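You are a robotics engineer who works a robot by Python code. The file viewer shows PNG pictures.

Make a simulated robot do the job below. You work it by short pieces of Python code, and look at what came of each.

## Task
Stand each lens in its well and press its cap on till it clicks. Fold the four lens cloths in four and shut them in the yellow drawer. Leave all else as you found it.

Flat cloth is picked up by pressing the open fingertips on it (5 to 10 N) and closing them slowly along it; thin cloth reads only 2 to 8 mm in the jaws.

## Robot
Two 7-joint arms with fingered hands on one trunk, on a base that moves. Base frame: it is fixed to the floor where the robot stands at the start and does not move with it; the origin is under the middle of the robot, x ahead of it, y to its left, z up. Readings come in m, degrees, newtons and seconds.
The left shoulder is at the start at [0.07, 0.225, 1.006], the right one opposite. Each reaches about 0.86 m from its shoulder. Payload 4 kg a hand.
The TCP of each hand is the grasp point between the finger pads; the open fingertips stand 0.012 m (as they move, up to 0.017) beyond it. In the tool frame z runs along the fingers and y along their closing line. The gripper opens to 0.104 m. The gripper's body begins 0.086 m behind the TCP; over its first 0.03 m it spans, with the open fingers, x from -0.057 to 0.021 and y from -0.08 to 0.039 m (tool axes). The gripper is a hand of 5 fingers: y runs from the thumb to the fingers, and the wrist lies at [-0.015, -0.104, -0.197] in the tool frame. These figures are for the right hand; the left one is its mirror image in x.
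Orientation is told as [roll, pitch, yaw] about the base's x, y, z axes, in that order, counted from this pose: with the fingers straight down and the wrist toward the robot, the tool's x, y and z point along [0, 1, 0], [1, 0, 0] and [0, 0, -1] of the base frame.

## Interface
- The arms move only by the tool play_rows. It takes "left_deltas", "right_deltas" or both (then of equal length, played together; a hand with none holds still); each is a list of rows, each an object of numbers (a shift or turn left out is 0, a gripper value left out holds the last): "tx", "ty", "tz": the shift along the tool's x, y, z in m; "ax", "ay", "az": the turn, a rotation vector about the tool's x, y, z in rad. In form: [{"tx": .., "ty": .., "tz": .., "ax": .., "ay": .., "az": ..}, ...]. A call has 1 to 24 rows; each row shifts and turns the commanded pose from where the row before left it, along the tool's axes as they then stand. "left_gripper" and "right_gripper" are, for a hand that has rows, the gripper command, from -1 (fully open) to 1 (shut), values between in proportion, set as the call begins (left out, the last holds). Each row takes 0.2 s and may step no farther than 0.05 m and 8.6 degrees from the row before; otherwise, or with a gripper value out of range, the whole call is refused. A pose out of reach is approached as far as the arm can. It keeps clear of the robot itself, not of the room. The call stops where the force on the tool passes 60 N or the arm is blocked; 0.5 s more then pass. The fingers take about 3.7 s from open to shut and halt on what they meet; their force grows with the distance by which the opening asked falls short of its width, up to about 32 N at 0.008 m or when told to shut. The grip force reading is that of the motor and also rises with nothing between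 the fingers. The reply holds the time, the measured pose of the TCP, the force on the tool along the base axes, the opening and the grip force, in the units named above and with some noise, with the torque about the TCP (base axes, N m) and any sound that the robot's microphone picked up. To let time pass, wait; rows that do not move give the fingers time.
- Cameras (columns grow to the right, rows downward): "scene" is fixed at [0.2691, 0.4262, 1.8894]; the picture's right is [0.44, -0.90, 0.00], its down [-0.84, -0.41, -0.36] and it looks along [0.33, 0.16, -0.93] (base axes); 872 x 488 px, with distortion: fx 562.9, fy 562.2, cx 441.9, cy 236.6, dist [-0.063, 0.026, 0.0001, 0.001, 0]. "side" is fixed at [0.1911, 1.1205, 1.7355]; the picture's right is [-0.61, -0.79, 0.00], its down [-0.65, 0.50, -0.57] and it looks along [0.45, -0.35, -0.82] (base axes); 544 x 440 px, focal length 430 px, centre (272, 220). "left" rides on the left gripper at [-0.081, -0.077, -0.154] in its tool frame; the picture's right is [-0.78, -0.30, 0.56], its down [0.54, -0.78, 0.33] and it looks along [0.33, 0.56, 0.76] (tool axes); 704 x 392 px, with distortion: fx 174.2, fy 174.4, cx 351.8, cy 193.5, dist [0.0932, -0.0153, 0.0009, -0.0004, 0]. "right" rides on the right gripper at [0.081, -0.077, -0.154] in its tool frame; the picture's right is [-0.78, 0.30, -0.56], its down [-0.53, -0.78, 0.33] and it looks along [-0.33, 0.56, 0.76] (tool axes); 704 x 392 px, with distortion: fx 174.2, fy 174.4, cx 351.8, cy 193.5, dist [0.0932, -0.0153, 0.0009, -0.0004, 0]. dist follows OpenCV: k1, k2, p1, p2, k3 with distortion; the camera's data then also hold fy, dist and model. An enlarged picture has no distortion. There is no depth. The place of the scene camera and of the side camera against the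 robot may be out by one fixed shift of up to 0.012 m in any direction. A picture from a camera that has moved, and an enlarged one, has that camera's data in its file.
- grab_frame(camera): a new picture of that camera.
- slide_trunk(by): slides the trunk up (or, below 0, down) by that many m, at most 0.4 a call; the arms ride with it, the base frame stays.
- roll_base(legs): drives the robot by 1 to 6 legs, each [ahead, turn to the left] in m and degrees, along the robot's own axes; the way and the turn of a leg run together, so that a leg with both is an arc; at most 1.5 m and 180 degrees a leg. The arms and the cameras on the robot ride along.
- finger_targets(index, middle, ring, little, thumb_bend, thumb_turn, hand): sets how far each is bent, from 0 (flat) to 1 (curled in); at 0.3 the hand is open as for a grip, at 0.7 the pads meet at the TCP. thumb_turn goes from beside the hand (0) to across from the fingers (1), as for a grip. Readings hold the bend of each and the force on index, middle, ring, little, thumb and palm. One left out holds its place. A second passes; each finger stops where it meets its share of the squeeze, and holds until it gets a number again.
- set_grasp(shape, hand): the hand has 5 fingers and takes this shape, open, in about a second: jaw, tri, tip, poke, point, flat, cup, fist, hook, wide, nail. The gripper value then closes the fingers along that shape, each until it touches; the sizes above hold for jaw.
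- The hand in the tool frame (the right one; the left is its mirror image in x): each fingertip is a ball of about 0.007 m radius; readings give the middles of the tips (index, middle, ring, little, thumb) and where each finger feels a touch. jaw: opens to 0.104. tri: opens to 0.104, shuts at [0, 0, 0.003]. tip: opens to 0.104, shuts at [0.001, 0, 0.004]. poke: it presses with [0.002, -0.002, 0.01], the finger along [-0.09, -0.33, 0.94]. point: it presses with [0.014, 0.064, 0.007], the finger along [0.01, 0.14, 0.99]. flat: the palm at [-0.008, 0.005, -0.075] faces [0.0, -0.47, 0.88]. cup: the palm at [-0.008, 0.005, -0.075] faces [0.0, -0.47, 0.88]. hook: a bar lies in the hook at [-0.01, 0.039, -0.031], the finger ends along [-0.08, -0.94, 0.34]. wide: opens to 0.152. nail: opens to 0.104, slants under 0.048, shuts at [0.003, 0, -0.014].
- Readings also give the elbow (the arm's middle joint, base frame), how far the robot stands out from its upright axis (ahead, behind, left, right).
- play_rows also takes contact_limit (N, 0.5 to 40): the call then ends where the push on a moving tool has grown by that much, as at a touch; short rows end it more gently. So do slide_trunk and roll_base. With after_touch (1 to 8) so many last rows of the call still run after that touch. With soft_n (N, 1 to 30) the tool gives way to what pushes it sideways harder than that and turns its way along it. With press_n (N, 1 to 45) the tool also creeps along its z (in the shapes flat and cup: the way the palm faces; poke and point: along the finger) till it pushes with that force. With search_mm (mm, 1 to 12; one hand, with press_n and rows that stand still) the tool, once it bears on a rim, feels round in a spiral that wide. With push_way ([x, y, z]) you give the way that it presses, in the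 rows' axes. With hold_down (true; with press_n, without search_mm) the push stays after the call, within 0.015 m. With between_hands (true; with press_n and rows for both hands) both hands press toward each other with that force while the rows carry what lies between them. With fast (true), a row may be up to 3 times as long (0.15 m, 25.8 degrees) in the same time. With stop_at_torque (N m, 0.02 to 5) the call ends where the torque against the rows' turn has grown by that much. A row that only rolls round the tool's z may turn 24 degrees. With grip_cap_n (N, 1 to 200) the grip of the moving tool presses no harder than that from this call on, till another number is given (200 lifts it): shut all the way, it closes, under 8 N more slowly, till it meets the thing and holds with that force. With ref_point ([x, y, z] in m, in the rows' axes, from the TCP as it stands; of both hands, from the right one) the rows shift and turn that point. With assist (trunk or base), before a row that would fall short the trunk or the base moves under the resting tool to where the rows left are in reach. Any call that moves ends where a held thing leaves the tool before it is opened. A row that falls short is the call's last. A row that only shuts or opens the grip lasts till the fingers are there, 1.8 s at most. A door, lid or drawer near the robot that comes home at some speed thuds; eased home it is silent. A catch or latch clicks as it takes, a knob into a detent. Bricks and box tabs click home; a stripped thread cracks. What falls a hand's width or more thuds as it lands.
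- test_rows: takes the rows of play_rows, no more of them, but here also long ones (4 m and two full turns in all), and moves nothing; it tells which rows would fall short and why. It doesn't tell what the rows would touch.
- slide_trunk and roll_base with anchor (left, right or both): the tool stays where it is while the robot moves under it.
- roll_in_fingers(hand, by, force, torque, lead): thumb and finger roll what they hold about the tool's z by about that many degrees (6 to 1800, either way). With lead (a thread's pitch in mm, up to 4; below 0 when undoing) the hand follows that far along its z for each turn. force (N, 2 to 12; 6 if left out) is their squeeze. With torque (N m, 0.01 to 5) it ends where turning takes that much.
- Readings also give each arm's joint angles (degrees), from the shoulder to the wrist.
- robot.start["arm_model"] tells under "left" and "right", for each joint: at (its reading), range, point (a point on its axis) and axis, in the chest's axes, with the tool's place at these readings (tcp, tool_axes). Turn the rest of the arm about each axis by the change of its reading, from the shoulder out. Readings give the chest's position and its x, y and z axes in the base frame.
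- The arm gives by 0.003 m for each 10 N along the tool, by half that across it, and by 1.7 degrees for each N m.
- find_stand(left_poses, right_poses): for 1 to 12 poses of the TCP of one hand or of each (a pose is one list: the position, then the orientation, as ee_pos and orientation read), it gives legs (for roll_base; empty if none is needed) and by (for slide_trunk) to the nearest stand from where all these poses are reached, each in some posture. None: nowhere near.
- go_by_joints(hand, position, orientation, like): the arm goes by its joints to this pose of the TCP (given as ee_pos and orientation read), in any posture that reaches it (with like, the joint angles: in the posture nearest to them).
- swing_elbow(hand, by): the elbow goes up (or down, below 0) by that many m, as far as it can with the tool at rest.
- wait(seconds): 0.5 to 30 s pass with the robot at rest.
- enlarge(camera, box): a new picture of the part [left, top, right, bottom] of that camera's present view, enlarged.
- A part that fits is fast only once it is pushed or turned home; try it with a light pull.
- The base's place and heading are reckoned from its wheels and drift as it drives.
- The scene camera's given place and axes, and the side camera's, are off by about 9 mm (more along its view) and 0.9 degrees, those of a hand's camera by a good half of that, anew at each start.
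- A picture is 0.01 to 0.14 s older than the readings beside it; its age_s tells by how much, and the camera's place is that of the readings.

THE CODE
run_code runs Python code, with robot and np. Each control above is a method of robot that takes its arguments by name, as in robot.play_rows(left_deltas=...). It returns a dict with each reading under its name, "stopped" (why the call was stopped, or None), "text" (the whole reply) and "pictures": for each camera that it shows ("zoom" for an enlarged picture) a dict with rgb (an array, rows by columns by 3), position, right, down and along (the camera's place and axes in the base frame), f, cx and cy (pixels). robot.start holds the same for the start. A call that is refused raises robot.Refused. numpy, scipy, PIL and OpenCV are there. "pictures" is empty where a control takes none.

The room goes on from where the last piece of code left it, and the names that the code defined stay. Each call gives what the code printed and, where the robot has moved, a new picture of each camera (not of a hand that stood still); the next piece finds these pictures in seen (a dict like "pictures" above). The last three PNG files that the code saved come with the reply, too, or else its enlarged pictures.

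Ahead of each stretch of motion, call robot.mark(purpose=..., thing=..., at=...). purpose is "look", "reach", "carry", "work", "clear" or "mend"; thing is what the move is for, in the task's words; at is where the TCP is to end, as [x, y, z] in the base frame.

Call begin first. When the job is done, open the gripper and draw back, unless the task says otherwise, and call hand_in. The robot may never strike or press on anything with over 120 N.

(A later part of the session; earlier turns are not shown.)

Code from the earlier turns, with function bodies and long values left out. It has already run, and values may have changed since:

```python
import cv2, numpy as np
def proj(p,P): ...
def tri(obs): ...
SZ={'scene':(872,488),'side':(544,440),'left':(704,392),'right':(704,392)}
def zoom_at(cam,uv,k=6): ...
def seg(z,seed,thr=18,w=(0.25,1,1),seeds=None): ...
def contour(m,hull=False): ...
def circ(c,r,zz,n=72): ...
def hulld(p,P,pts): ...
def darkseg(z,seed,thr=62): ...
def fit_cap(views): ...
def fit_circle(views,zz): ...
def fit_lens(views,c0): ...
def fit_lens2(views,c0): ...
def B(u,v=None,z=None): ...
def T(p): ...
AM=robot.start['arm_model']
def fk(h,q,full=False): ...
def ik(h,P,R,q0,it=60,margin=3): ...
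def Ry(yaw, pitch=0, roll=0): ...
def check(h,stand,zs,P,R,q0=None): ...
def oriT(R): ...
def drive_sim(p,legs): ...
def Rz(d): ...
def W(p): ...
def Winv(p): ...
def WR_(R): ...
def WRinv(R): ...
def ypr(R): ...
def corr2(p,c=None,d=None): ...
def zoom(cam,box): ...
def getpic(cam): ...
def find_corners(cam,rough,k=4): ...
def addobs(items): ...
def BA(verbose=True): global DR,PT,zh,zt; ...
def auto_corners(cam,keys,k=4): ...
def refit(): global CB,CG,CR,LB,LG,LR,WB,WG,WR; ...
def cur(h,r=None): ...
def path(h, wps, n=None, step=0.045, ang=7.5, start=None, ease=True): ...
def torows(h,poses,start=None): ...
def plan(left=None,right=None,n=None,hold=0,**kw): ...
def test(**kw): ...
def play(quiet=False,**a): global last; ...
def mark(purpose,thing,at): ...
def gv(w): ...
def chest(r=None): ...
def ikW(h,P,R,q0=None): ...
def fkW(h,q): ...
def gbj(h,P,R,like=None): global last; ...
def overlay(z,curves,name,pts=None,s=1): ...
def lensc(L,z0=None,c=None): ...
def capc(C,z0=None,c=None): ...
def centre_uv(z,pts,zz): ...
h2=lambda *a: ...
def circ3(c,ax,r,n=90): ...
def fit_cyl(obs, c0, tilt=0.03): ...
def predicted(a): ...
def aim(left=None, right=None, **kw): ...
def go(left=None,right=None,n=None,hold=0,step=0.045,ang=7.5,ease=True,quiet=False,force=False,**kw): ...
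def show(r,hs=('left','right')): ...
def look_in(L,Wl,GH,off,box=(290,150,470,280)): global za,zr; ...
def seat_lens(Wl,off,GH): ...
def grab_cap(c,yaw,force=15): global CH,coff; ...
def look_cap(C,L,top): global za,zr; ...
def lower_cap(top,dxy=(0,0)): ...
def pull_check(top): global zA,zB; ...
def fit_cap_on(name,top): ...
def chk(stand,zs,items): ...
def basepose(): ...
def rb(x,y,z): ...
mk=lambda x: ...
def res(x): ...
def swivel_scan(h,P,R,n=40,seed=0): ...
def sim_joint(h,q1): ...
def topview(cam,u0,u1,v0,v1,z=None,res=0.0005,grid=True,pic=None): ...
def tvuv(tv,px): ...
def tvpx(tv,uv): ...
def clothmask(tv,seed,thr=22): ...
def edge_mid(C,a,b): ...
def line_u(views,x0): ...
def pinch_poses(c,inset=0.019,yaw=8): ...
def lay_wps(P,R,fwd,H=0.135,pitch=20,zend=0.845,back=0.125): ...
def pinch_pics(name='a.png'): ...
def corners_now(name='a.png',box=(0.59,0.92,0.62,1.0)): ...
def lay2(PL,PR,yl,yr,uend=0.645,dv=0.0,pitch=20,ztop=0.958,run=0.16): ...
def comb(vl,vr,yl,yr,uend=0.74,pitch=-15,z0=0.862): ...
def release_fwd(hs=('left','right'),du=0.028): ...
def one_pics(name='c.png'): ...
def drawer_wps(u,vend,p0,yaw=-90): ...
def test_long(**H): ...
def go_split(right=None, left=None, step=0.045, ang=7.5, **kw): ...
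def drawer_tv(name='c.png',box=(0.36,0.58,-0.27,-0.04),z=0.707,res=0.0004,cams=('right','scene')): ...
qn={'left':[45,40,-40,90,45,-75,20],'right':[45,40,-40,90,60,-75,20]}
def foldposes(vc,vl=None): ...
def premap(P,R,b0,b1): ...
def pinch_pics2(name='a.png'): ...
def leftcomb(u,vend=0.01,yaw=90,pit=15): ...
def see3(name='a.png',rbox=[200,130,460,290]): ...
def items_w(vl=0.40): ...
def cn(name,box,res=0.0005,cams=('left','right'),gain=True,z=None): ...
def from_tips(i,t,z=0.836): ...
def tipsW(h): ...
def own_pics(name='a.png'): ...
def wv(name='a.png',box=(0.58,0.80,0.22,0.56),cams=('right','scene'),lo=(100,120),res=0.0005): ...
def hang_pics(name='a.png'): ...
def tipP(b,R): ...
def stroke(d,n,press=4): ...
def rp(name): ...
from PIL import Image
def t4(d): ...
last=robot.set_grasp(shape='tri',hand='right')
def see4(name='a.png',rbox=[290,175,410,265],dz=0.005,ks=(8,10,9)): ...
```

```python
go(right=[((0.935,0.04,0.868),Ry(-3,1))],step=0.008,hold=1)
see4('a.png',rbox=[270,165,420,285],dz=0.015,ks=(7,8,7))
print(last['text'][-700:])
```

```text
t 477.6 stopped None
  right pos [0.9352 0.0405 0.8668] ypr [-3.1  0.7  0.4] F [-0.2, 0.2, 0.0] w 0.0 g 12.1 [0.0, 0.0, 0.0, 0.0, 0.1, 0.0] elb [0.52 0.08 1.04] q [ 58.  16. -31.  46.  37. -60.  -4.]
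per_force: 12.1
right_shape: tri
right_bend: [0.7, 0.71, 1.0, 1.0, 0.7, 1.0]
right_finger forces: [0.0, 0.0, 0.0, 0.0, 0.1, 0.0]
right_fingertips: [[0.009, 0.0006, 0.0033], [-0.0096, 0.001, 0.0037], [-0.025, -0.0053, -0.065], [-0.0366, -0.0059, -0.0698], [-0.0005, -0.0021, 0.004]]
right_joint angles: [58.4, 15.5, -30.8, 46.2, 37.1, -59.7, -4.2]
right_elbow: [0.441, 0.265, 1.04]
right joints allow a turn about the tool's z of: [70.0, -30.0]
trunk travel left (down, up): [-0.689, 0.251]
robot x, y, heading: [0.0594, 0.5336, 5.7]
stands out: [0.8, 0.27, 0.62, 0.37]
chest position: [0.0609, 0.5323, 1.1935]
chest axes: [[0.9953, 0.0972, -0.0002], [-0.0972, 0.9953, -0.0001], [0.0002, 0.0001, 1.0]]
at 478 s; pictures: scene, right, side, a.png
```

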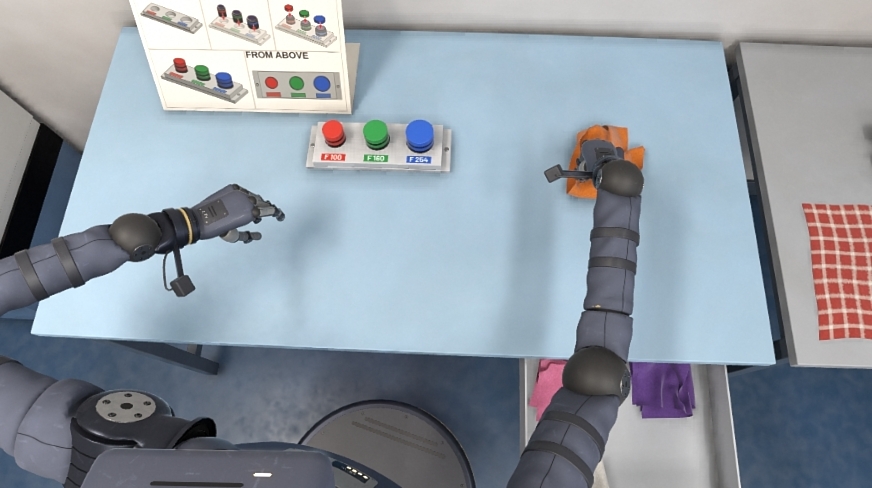

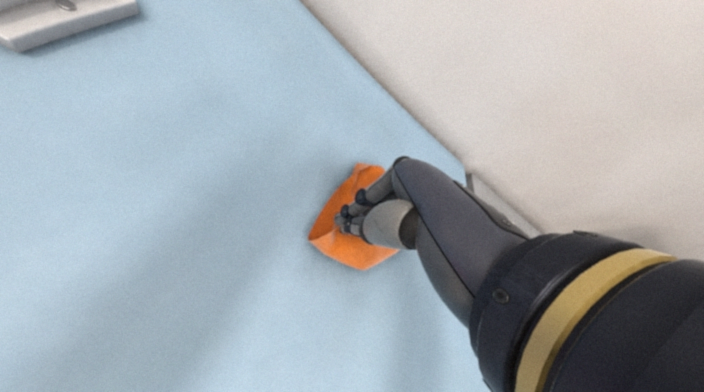

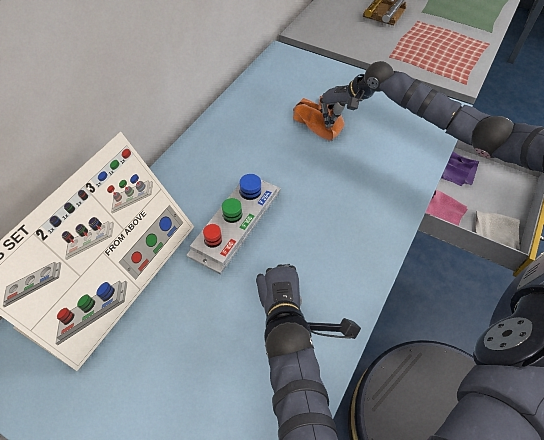

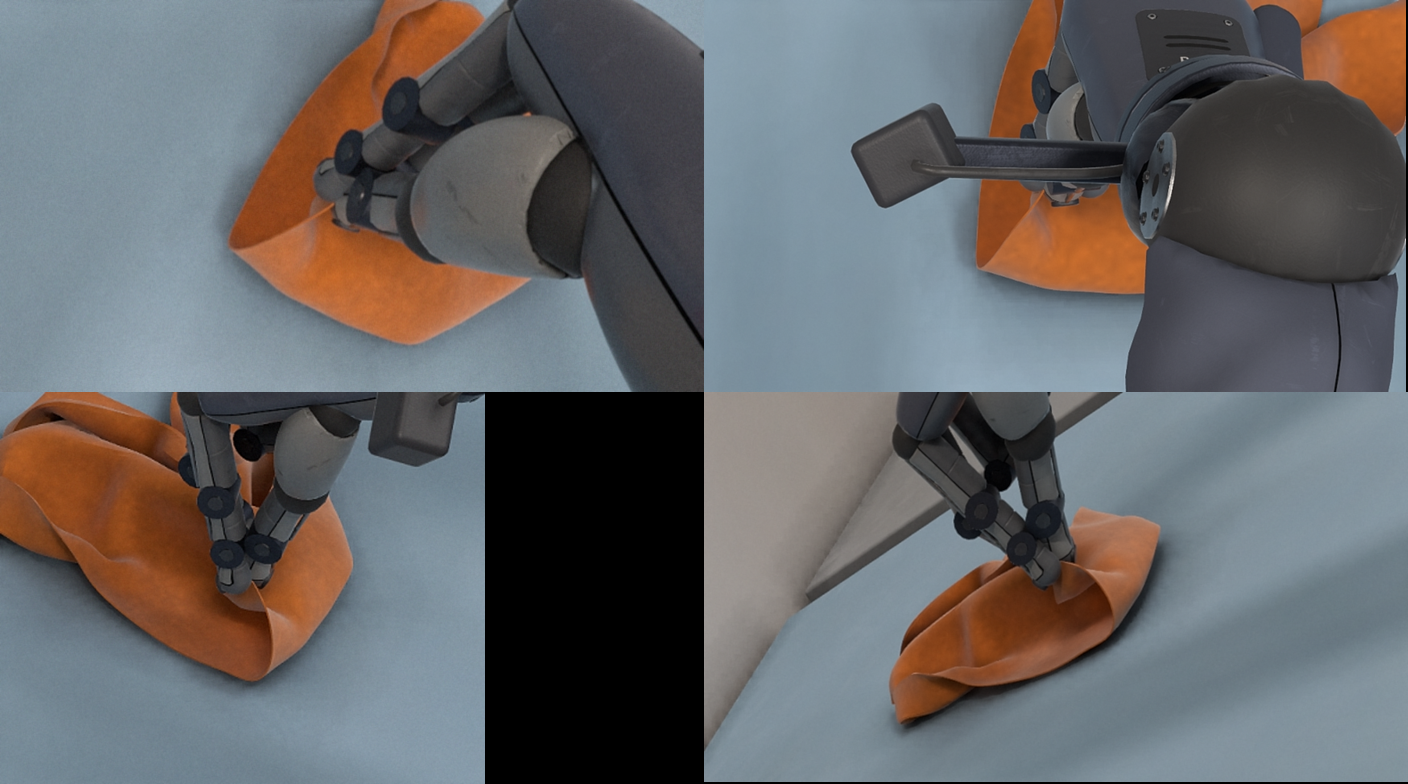

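```python
mark('carry','orange lens cloth',(0.85,0.12,1.0))
go(right=[((0.90,0.06,0.92),Ry(-3,3)),((0.85,0.12,1.0),Ry(-2,8))],step=0.018)
def see5(name='a.png',rbox=[200,140,440,310],dz=0.08,ks=(3.5,3.5,3)):
    see4(name,rbox,dz,ks)
see5()
Image.fromarray(zoom('right',[310,195,380,255])['rgb']).save('b.png')
```

```text
t 480.6 stopped None
  right pos [0.8502 0.1195 1.0003] ypr [-1.9  8.  -0.2] F [0.5, -0.5, -0.8] w 0.0 g 11.8 [0.0, 0.0, 0.0, 0.1, 0.1, 0.0] elb [0.47 0.04 1.01] q [ 50.  26. -30.  95.  34. -83.  18.]
at 481 s; pictures: scene, right, side, a.png, b.png
```

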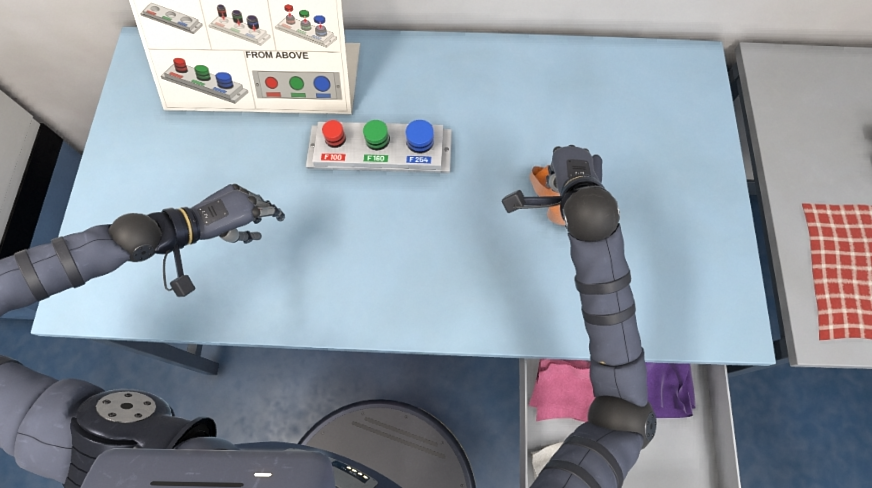

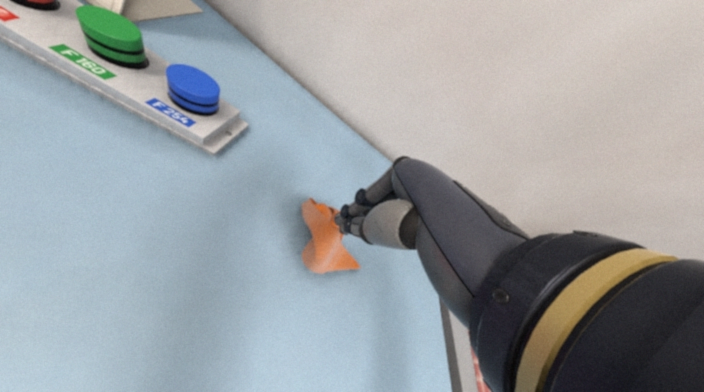

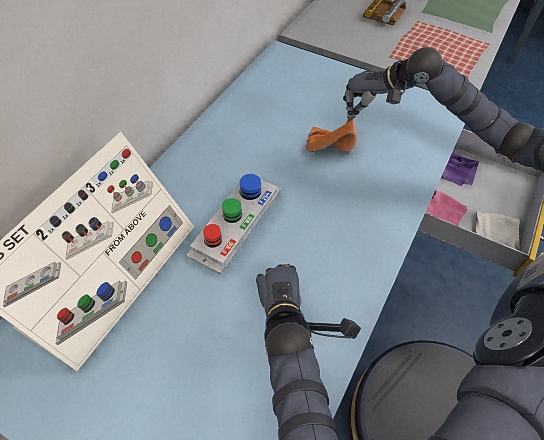

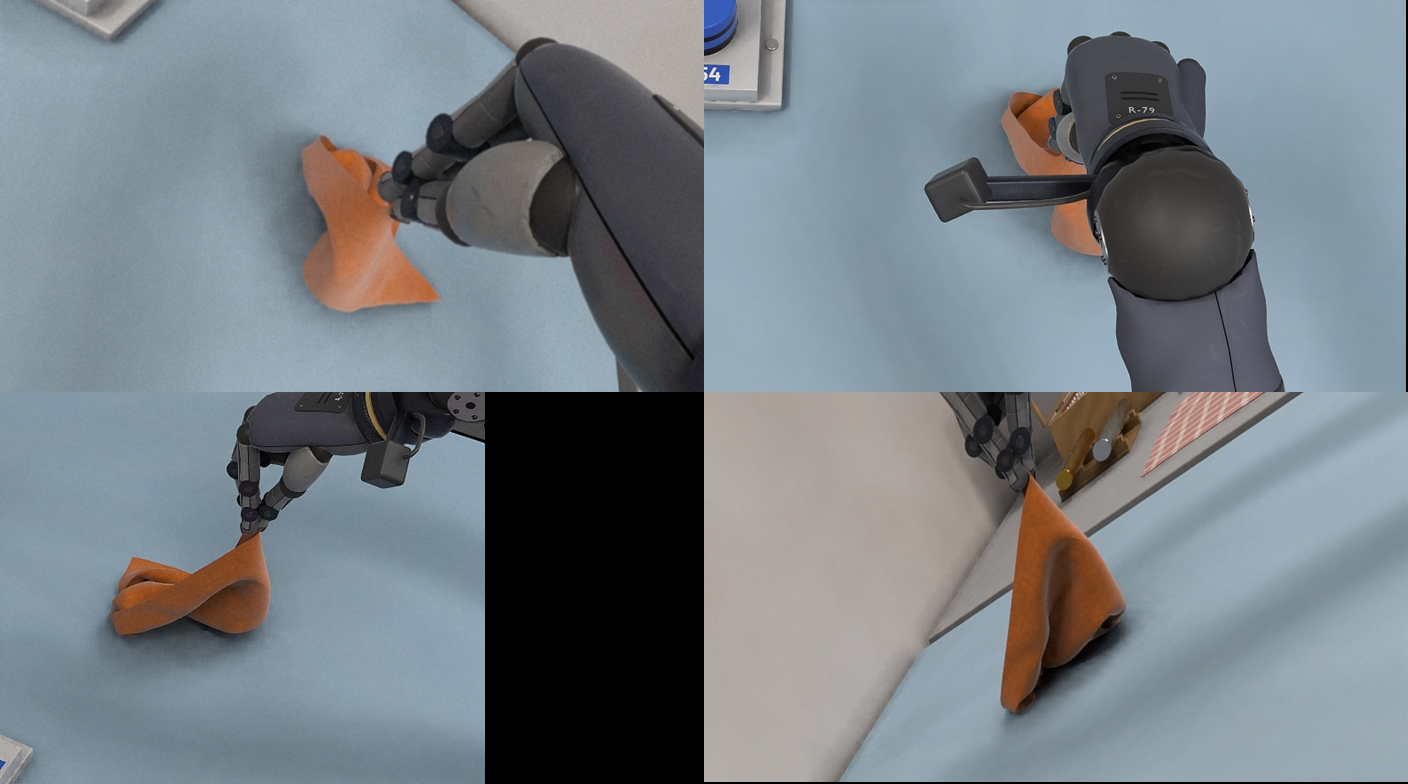

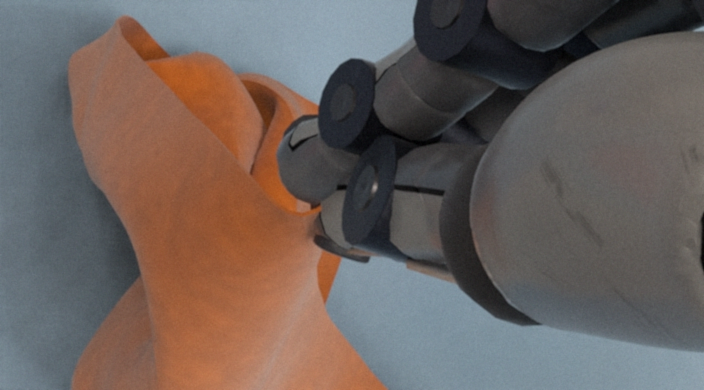

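```python
mark('carry','orange lens cloth',(0.85,0.25,1.19))
go(right=[((0.85,0.17,1.10),Ry(3,22)),((0.85,0.25,1.19),Ry(10,35))],step=0.02,hold=3)
see5(dz=0.16,ks=(2.6,2.6,1.8))
```

```text
t 484.0 stopped None
  right pos [0.8498 0.2499 1.1901] ypr [10.3 35.2 -0.2] F [0.8, 0.6, -0.6] w 0.0 g 11.5 [0.0, 0.0, 0.0, 0.0, 0.1, 0.0] elb [0.52 0.07 1.04] q [ 59.  17. -29. 111.  31. -79.  22.]
at 487 s; pictures: scene, right, side, a.png
```

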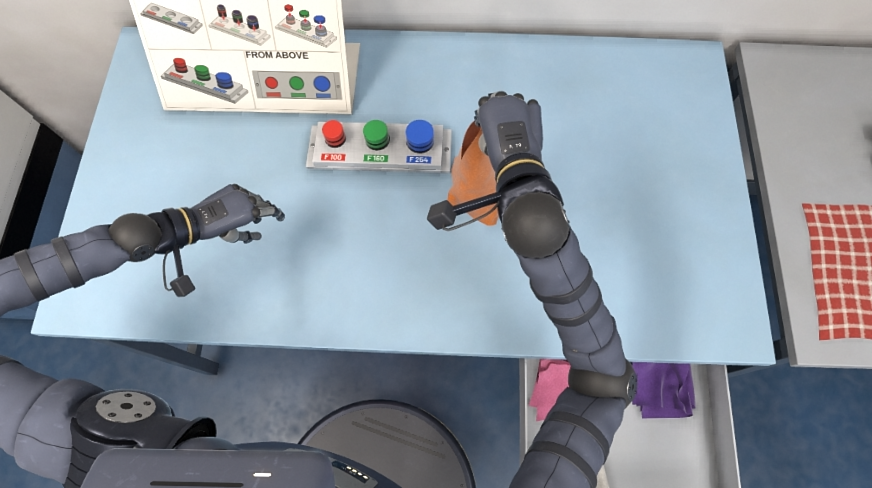

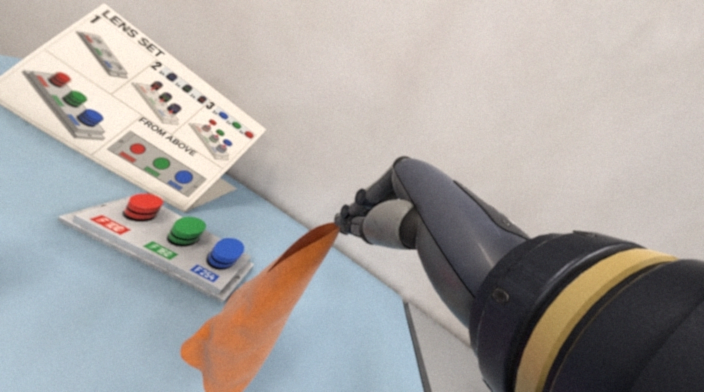

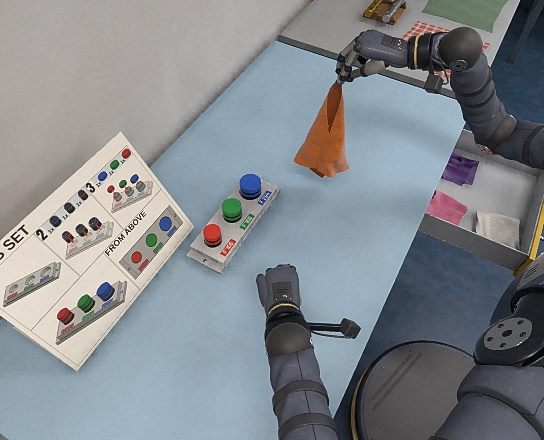

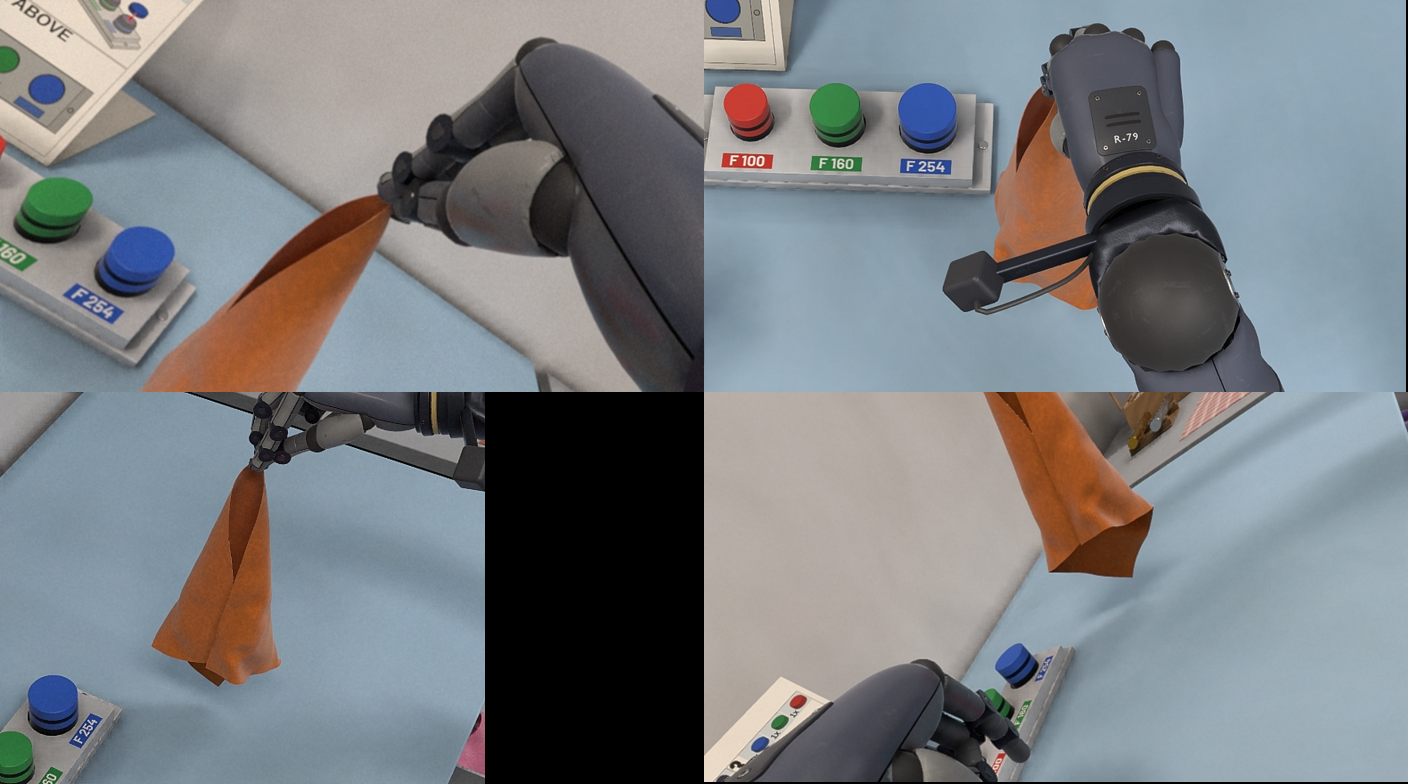

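```python
Pq=np.array([0.85,0.27,0.94])
PIC={}
M=Image.new('RGB',(1408,880))
for i,(c,k) in enumerate((('right',4),('side',5.5),('left',3.5),('scene',6))):
    uv=proj(corr2(getpic(c)),B(Pq)); PIC[c]=zoom_at(c,uv,k); print(c,uv,PIC[c]['rgb'].shape)
    M.paste(Image.fromarray(PIC[c]['rgb']).crop((0,0,704,440)),(704*(i%2),440*(i//2)))
M.save('a.png')
```

```text
right [222.976  339.8522] (390, 704, 3)
side [325.5325 167.9609] (440, 544, 3)
left [386.7046  87.4187] (390, 704, 3)
scene [466.8841 197.1139] (487, 872, 3)
at 488 s; pictures: a.png
```

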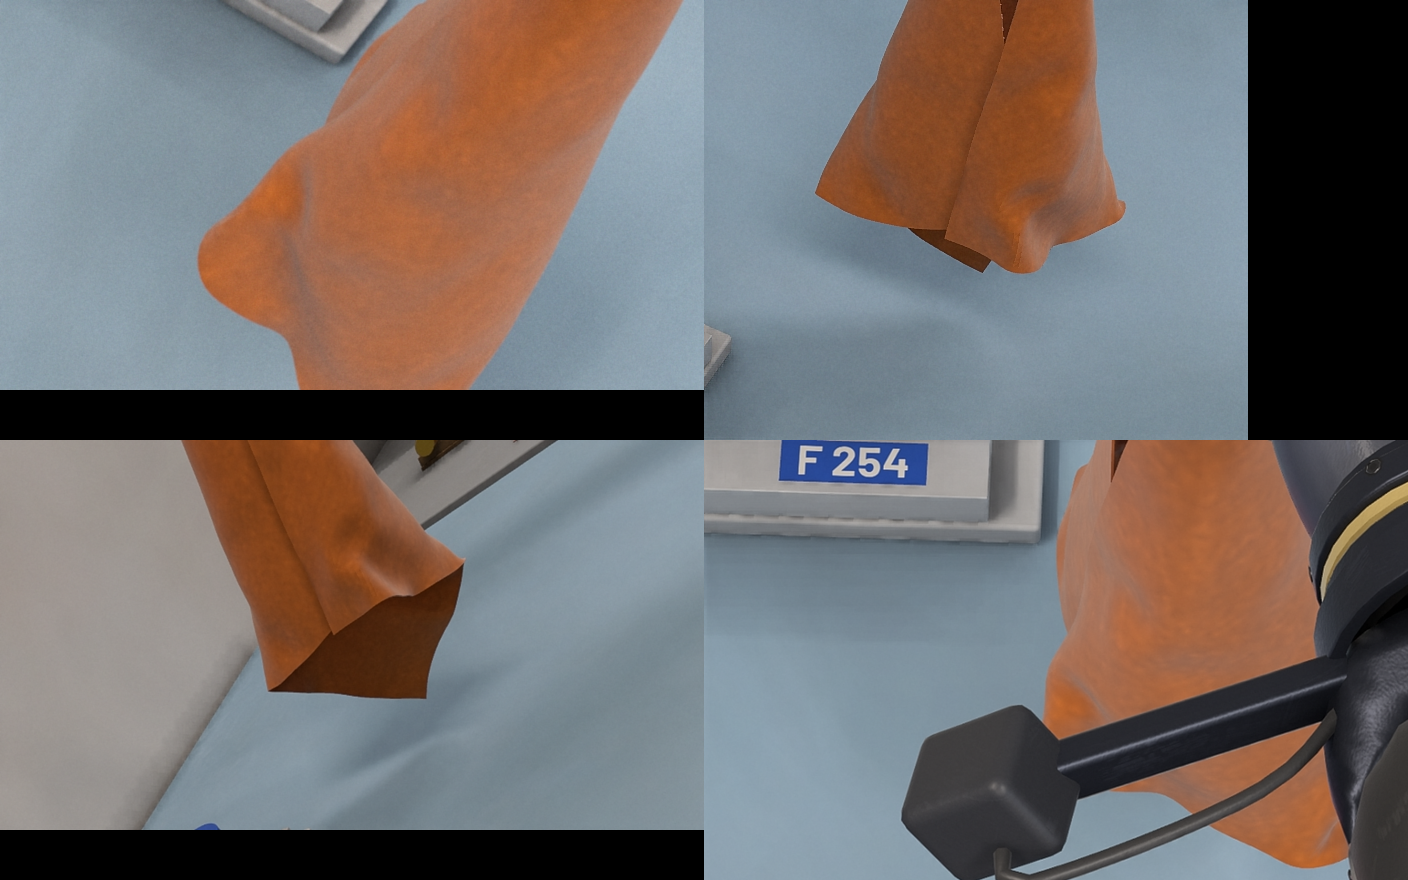

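```python
print('B',t4({'side':(945-704,238),'left':(332,634-440)}))
print('C',t4({'side':(983-704,272),'left':(427,697-440)}))
print('far fold',t4({'side':(816-704,193),'left':(269,691-440)}))
print('near fold',t4({'side':(1126-704,207),'left':(464,560-440)}))
print('spout',t4({'side':(1025-704,272),'left':(392,597-440),'right':(200,265)}))
Pq=np.array([0.85,0.29,0.95])
PIC2={}
M=Image.new('RGB',(1408,880))
for i,(c,k,dp) in enumerate((('left',7,0),('side',11,0),('left',2.5,0.1),('side',3.5,0.1))):
    uv=proj(corr2(getpic(c)),B(Pq+[0,0,dp])); PIC2[i]=zoom_at(c,uv,k)
    im=Image.fromarray(PIC2[i]['rgb']).point(lambda x:min(255,int(255*(x/255)**0.7)))
    M.paste(im.crop((0,0,704,440)),(704*(i%2),440*(i//2)))
M.save('a.png')
```

```text
B (array([0.8554, 0.2938, 0.9517]), [0.0011, 0.0011])
C (array([0.8599, 0.2198, 0.8526]), [0.0018, 0.0018])
far fold (array([0.923 , 0.2871, 0.9392]), [0.0014, 0.0014])
near fold (array([0.7998, 0.2098, 0.9222]), [0.0008, 0.0008])
spout (array([0.814 , 0.296 , 0.9528]), [0.0024, 0.0036, 0.0014])
at 488 s; pictures: a.png
```

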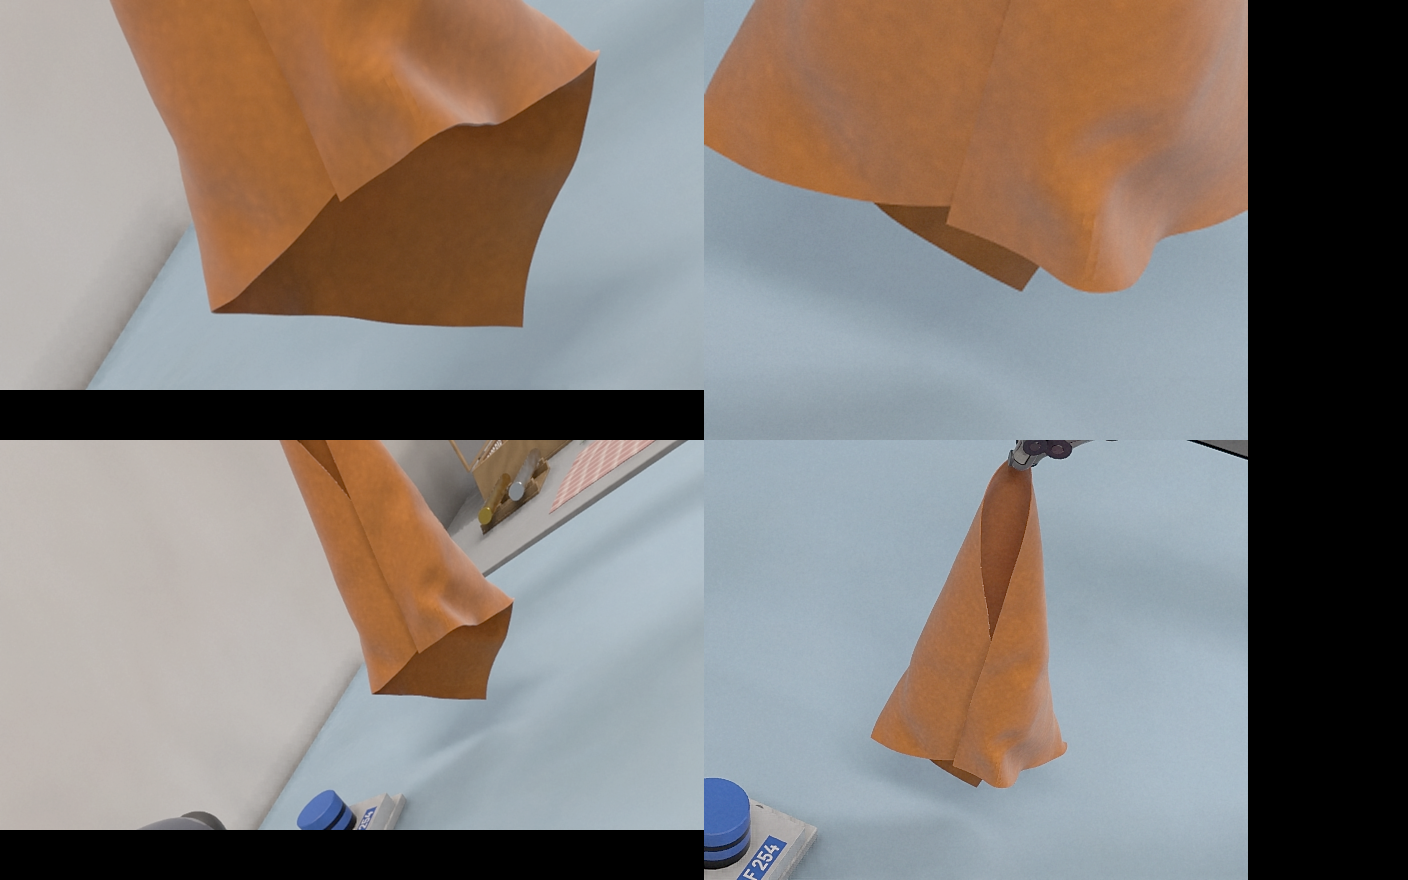

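```python
Pq=np.array([0.85,0.27,1.11])
PIC3={}
M=Image.new('RGB',(1408,880))
for i,(c,k) in enumerate((('left',3.5),('side',7),('right',3),('scene',7))):
    uv=proj(corr2(getpic(c)),B(Pq)); PIC3[c]=zoom_at(c,uv,k); print(c,uv)
    im=Image.fromarray(PIC3[c]['rgb']).point(lambda x:min(255,int(255*(x/255)**0.8)))
    M.paste(im.crop((0,0,704,440)),(704*(i%2),440*(i//2)))
M.save('a.png')
```

```text
left [336.3983  -6.7442]
side [333.4058 115.0893]
right [292.3837 260.6507]
scene [470.8403 150.5801]
at 488 s; pictures: a.png
```

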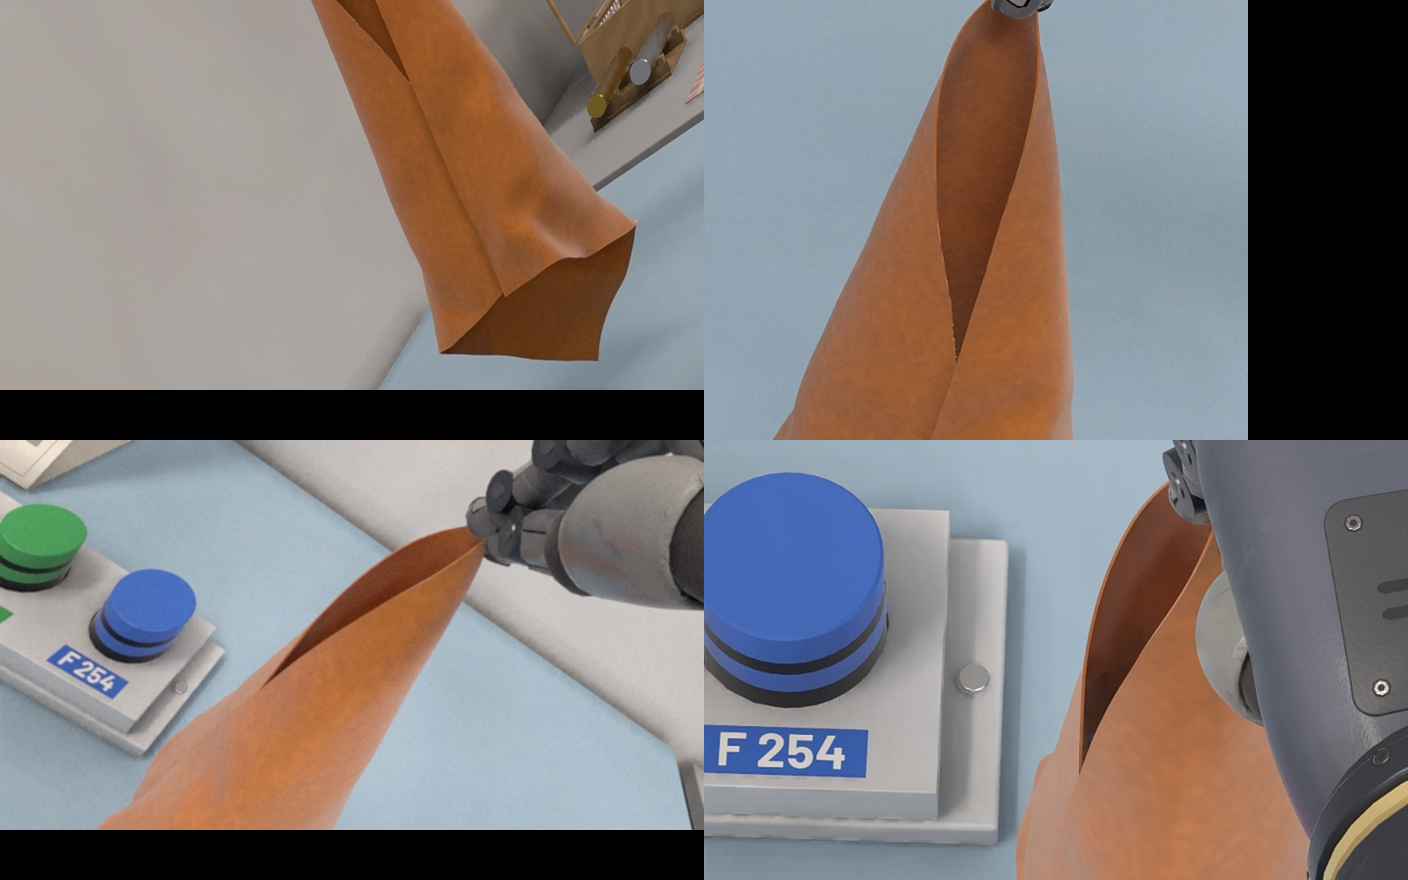

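```python
def curve3(pa,ca,pb,cb):
    pa=corr2(pa); pb=corr2(pb); cb=np.array(cb,float)
    dense=np.concatenate([np.linspace(cb[i],cb[i+1],60) for i in range(len(cb)-1)])
    out=[]
    for uv in ca:
        best=min((tri([(pa,np.array(uv,float)),(pb,q)]) for q in dense),key=lambda r:r[1][0])
        out.append(np.r_[T(best[0]),best[1][0]])
    return np.array(out).round(4)
sAB=[(1038-704,30),(1035-704,90),(1022-704,150),(1000-704,215),(978-704,285),(957-704,358),(935-704,430)]
sAD=[(965-704,30),(943-704,80),(937-704,140),(938-704,215),(948-704,285),(957-704,358)]
rAB=[(483,540-440),(455,562-440),(410,585-440),(370,610-440),(320,642-440),(285,668-440),(262,688-440),(235,720-440)]
rAD=[(468,527-440),(435,533-440),(400,549-440),(360,578-440),(325,610-440),(295,645-440),(262,688-440)]
cAB=[(1213-704,535-440),(1195-704,575-440),(1160-704,628-440),(1130-704,672-440),(1100-704,725-440),(1082-704,772-440),(1075-704,820-440)]
cAD=[(1165-704,487-440),(1130-704,520-440),(1103-704,580-440),(1087-704,650-440),(1082-704,720-440),(1082-704,772-440)]
print(curve3(PIC3['side'],sAB,PIC3['right'],rAB)); print(curve3(PIC3['side'],sAB,PIC3['scene'],cAB))
print(curve3(PIC3['side'],sAD,PIC3['right'],rAD)); print(curve3(PIC3['side'],sAD,PIC3['scene'],cAD))
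for yaw in (0,15,30):
  for roll in (-90,-70):
    for z in (1.12,0.965):
        q,e,a,el=check('left',basepose(),chest()[0][2],np.array([0.835,0.275,z]),Ry(yaw,0,roll),np.array(last['left_joint angles'])) if 0 else (0,0,0,0)
print(qn)
print(robot.start['arm_model']['left'] if 0 else [ (j['range']) for j in robot.start['arm_model']['left']['joints']] if 'joints' in robot.start['arm_model']['left'] else robot.start['arm_model']['left'].keys())
```

```text
[[0.8447 0.2585 1.1773 0.    ]
 [0.8406 0.2647 1.1615 0.    ]
 [0.8397 0.2703 1.1434 0.    ]
 [0.8418 0.2751 1.121  0.    ]
 [0.8439 0.2797 1.0954 0.    ]
 [0.8465 0.2818 1.0649 0.    ]
 [0.8532 0.2822 1.0357 0.0047]]
[[0.8443 0.2595 1.1782 0.    ]
 [0.8404 0.2652 1.1619 0.    ]
 [0.8395 0.271  1.1439 0.    ]
 [0.8416 0.2758 1.1216 0.    ]
 [0.8437 0.2803 1.0959 0.    ]
 [0.8461 0.2828 1.0659 0.    ]
 [0.8525 0.2836 1.0348 0.0033]]
[[0.8665 0.2608 1.1706 0.    ]
 [0.8685 0.2686 1.157  0.    ]
 [0.8654 0.2753 1.1404 0.0001]
 [0.86   0.2803 1.1172 0.    ]
 [0.8529 0.282  1.0931 0.    ]
 [0.848  0.2824 1.0683 0.0029]]
[[0.8624 0.2681 1.1754 0.0017]
 [0.8678 0.2705 1.1586 0.    ]
 [0.8645 0.2775 1.1423 0.    ]
 [0.8595 0.2817 1.1184 0.    ]
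 [0.8527 0.2828 1.0939 0.    ]
 [0.8485 0.2826 1.0675 0.0028]]
{'left': [45, 40, -40, 90, 45, -75, 20], 'right': [45, 40, -40, 90, 60, -75, 20]}
dict_keys(['at', 'range', 'point', 'axis', 'slides', 'tcp', 'tool_axes'])
at 488 s; pictures: none, as the robot has not moved
```

```python
print(AM['left']['range'])
for yaw in (10,20):
  for roll in (-90,-75):
    R=Ry(yaw,0,roll)
    w=[((0.80,0.45,1.08),Ry((yaw-55)/2,10,roll/2)),((0.83,0.305,1.135),R),((0.83,0.253,1.135),R),((0.835,0.272,1.05),R),((0.828,0.285,0.985),R)]
    print(yaw,roll,test_long(left=w))
    q=None
    for P,R_ in w:
        q,e,a,el=ikW('left',P,R_,q); print('   ',q.round(),round(e,3),round(a,1),el.round(2))
```

```text
[[-66.0, 170.0], [-23.0, 147.0], [-147.0, 147.0], [2.0, 144.0], [-164.0, 164.0], [-115.0, 115.0], [-172.0, 172.0]]
10 -90 every row is in reach
    [ 48.  63. -41. 123.  73. -45.  59.] 0.0 0.0 [0.61 0.9  1.1 ]
    [ 25.  10. -25. 121.   8. -49. 104.] 0.0 0.0 [0.57 0.67 0.91]
    [ 29.   4. -31. 114.   0. -48. 107.] 0.0 0.0 [0.57 0.63 0.91]
    [ 17.   6. -28. 110.   2. -33. 102.] 0.0 0.0 [0.52 0.65 0.88]
    [ 10.   6. -26. 106.   4. -22.  96.] 0.0 0.0 [0.48 0.67 0.87]
10 -75 every row is in reach
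    [ 52.  60. -42. 125.  67. -54.  62.] 0.0 0.0 [0.62 0.89 1.1 ]
    [ 37.  17. -31. 122.  13. -67. 105.] 0.0 0.0 [0.63 0.69 0.95]
    [ 40.   9. -35. 115.   7. -67. 105.] 0.0 0.0 [0.63 0.64 0.95]
    [ 26.  10. -33. 114.   4. -54. 100.] 0.0 0.0 [0.57 0.67 0.91]
    [ 17.  11. -31. 111.   2. -43.  97.] 0.0 0.0 [0.52 0.68 0.89]
20 -90 every row is in reach
    [ 47.  63. -40. 126.  64. -47.  69.] 0.0 0.0 [0.61 0.9  1.09]
    [ 23.   5. -29. 123. -11. -54. 111.] 0.0 0.0 [0.55 0.64 0.9 ]
    [ 28.  -0. -35. 115. -18. -54. 117.] 0.0 0.0 [0.56 0.6  0.91]
    [ 15.  -0. -30. 111. -21. -38. 114.] 0.0 0.0 [0.5  0.63 0.88]
    [  6.  -2. -25. 107. -22. -25. 111.] 0.0 0.0 [0.45 0.63 0.87]
20 -75 every row is in reach
    [ 52.  60. -42. 128.  60. -57.  70.] 0.0 0.0 [0.62 0.89 1.1 ]
    [ 36.  10. -33. 124.  -3. -75. 108.] 0.0 0.0 [0.61 0.65 0.94]
    [ 39.   3. -38. 116.  -8. -74. 111.] 0.0 0.0 [0.61 0.61 0.95]
    [ 24.   5. -35. 115. -13. -60. 108.] 0.0 0.0 [0.55 0.64 0.9 ]
    [ 14.   5. -33. 113. -17. -48. 107.] 0.0 0.0 [0.5  0.65 0.88]
at 488 s; pictures: scene, side
```

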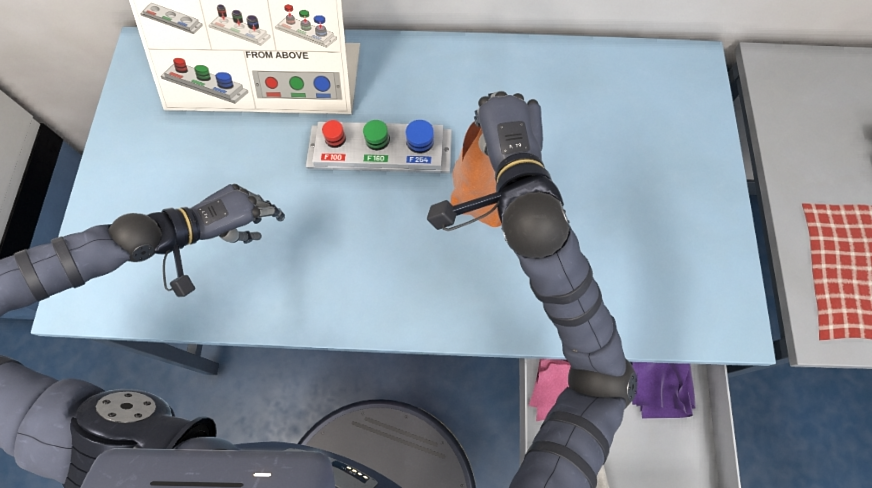

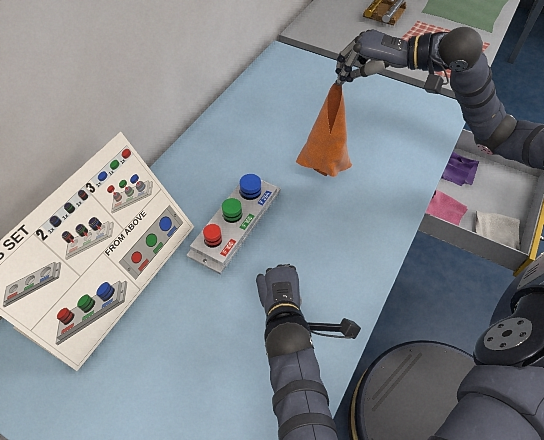

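```python
mark('reach','orange lens cloth',(0.83,0.305,1.135))
last=robot.set_grasp(shape='tri',hand='left')
RL=Ry(12,0,-75)
go(left=[((0.80,0.46,1.07),Ry(-22,10,-38)),((0.83,0.305,1.138),RL)],left_gripper=gv(0.028),hold=1)
print(tipsW('left').round(4))
def seeL(name='a.png',lbox=[290,150,470,290],ks=(7,7,3.5),P=None,g=0.85):
    p=cur('left')[0] if P is None else np.array(P); M=Image.new('RGB',(1408,784)); D={}
    D['left']=zoom('left',lbox); M.paste(Image.fromarray(D['left']['rgb']).resize((704,392)),(0,0))
    for i,(c,k) in enumerate(zip(('scene','side','right'),ks)):
        uv=proj(corr2(getpic(c)),B(p)); W_,H_=SZ[c]
        if -50<uv[0]<W_+50 and -50<uv[1]<H_+50:
            D[c]=zoom_at(c,uv,k); im=Image.fromarray(D[c]['rgb']); im.thumbnail((704,392)); M.paste(im,(704*((i+1)%2),392*((i+1)//2)))
    M.point(lambda x:min(255,int(255*(x/255)**g))).save(name); return D
D=seeL(P=(0.84,0.285,1.135))
```

```text
t 492.2 stopped None
  left pos [0.8296 0.3052 1.1377] ypr [ 12.   -0.1 -74.9] F [-2.0, -2.1, -0.9] w 0.027 g 0.1 [0.0, 0.0, 0.1, 0.1, 0.0, 0.1] elb [0.65 0.72 0.98] q [ 44.  24. -41. 123.  11. -67. 118.]
[[0.8515 0.3036 1.146 ]
 [0.851  0.3083 1.128 ]
 [0.8107 0.3628 1.1274]
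 [0.807  0.3709 1.1168]
 [0.8078 0.2975 1.1367]]
at 492 s; pictures: scene, left, side, a.png
```

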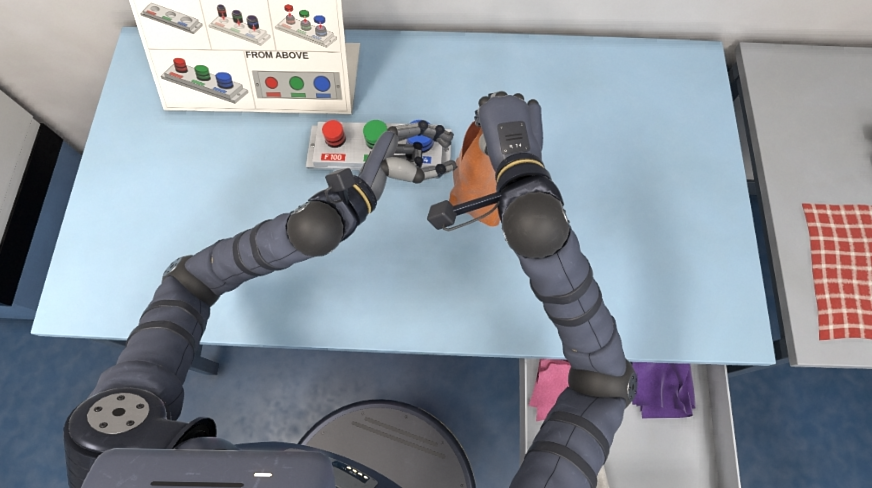

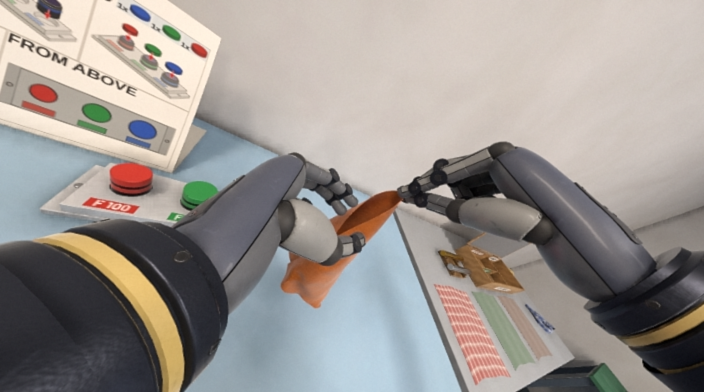

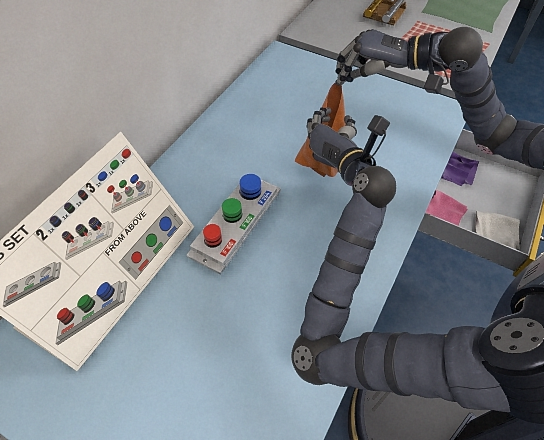

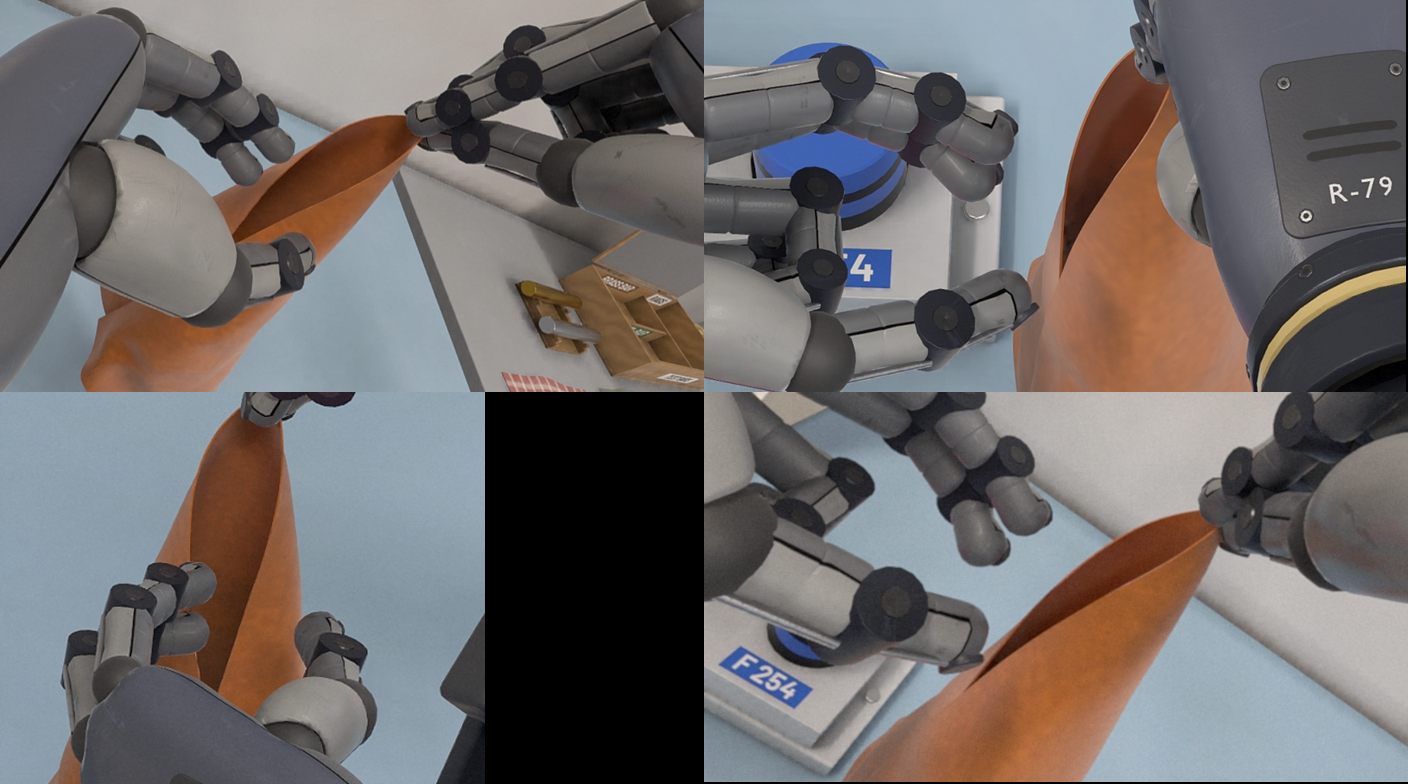

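```python
mark('reach','orange lens cloth',(0.831,0.258,1.138))
go(left=[((0.832,0.28,1.14),RL),((0.830,0.259,1.138),RL)],step=0.012,quiet=True)
go(left=[((0.831,0.259,1.125),RL)],n=3,left_gripper=gv(0.013),hold=1)
print(tipsW('left').round(4))
D=seeL(P=(0.835,0.265,1.115),ks=(6,6,3))
```

```text
t 495.4 stopped None
  left pos [0.8311 0.2589 1.1248] ypr [ 12.   -0.1 -75.3] F [-1.2, -1.2, -2.4] w 0.0127 g 0.1 [0.1, 0.1, 0.0, 0.1, 0.0, 0.1] elb [0.65 0.68 0.98] q [ 45.  17. -45. 116.   5. -66. 119.]
[[0.8458 0.2563 1.1323]
 [0.8441 0.2602 1.1148]
 [0.8112 0.3166 1.115 ]
 [0.8089 0.3246 1.1054]
 [0.8171 0.253  1.1244]]
at 498 s; pictures: scene, left, side, a.png
```

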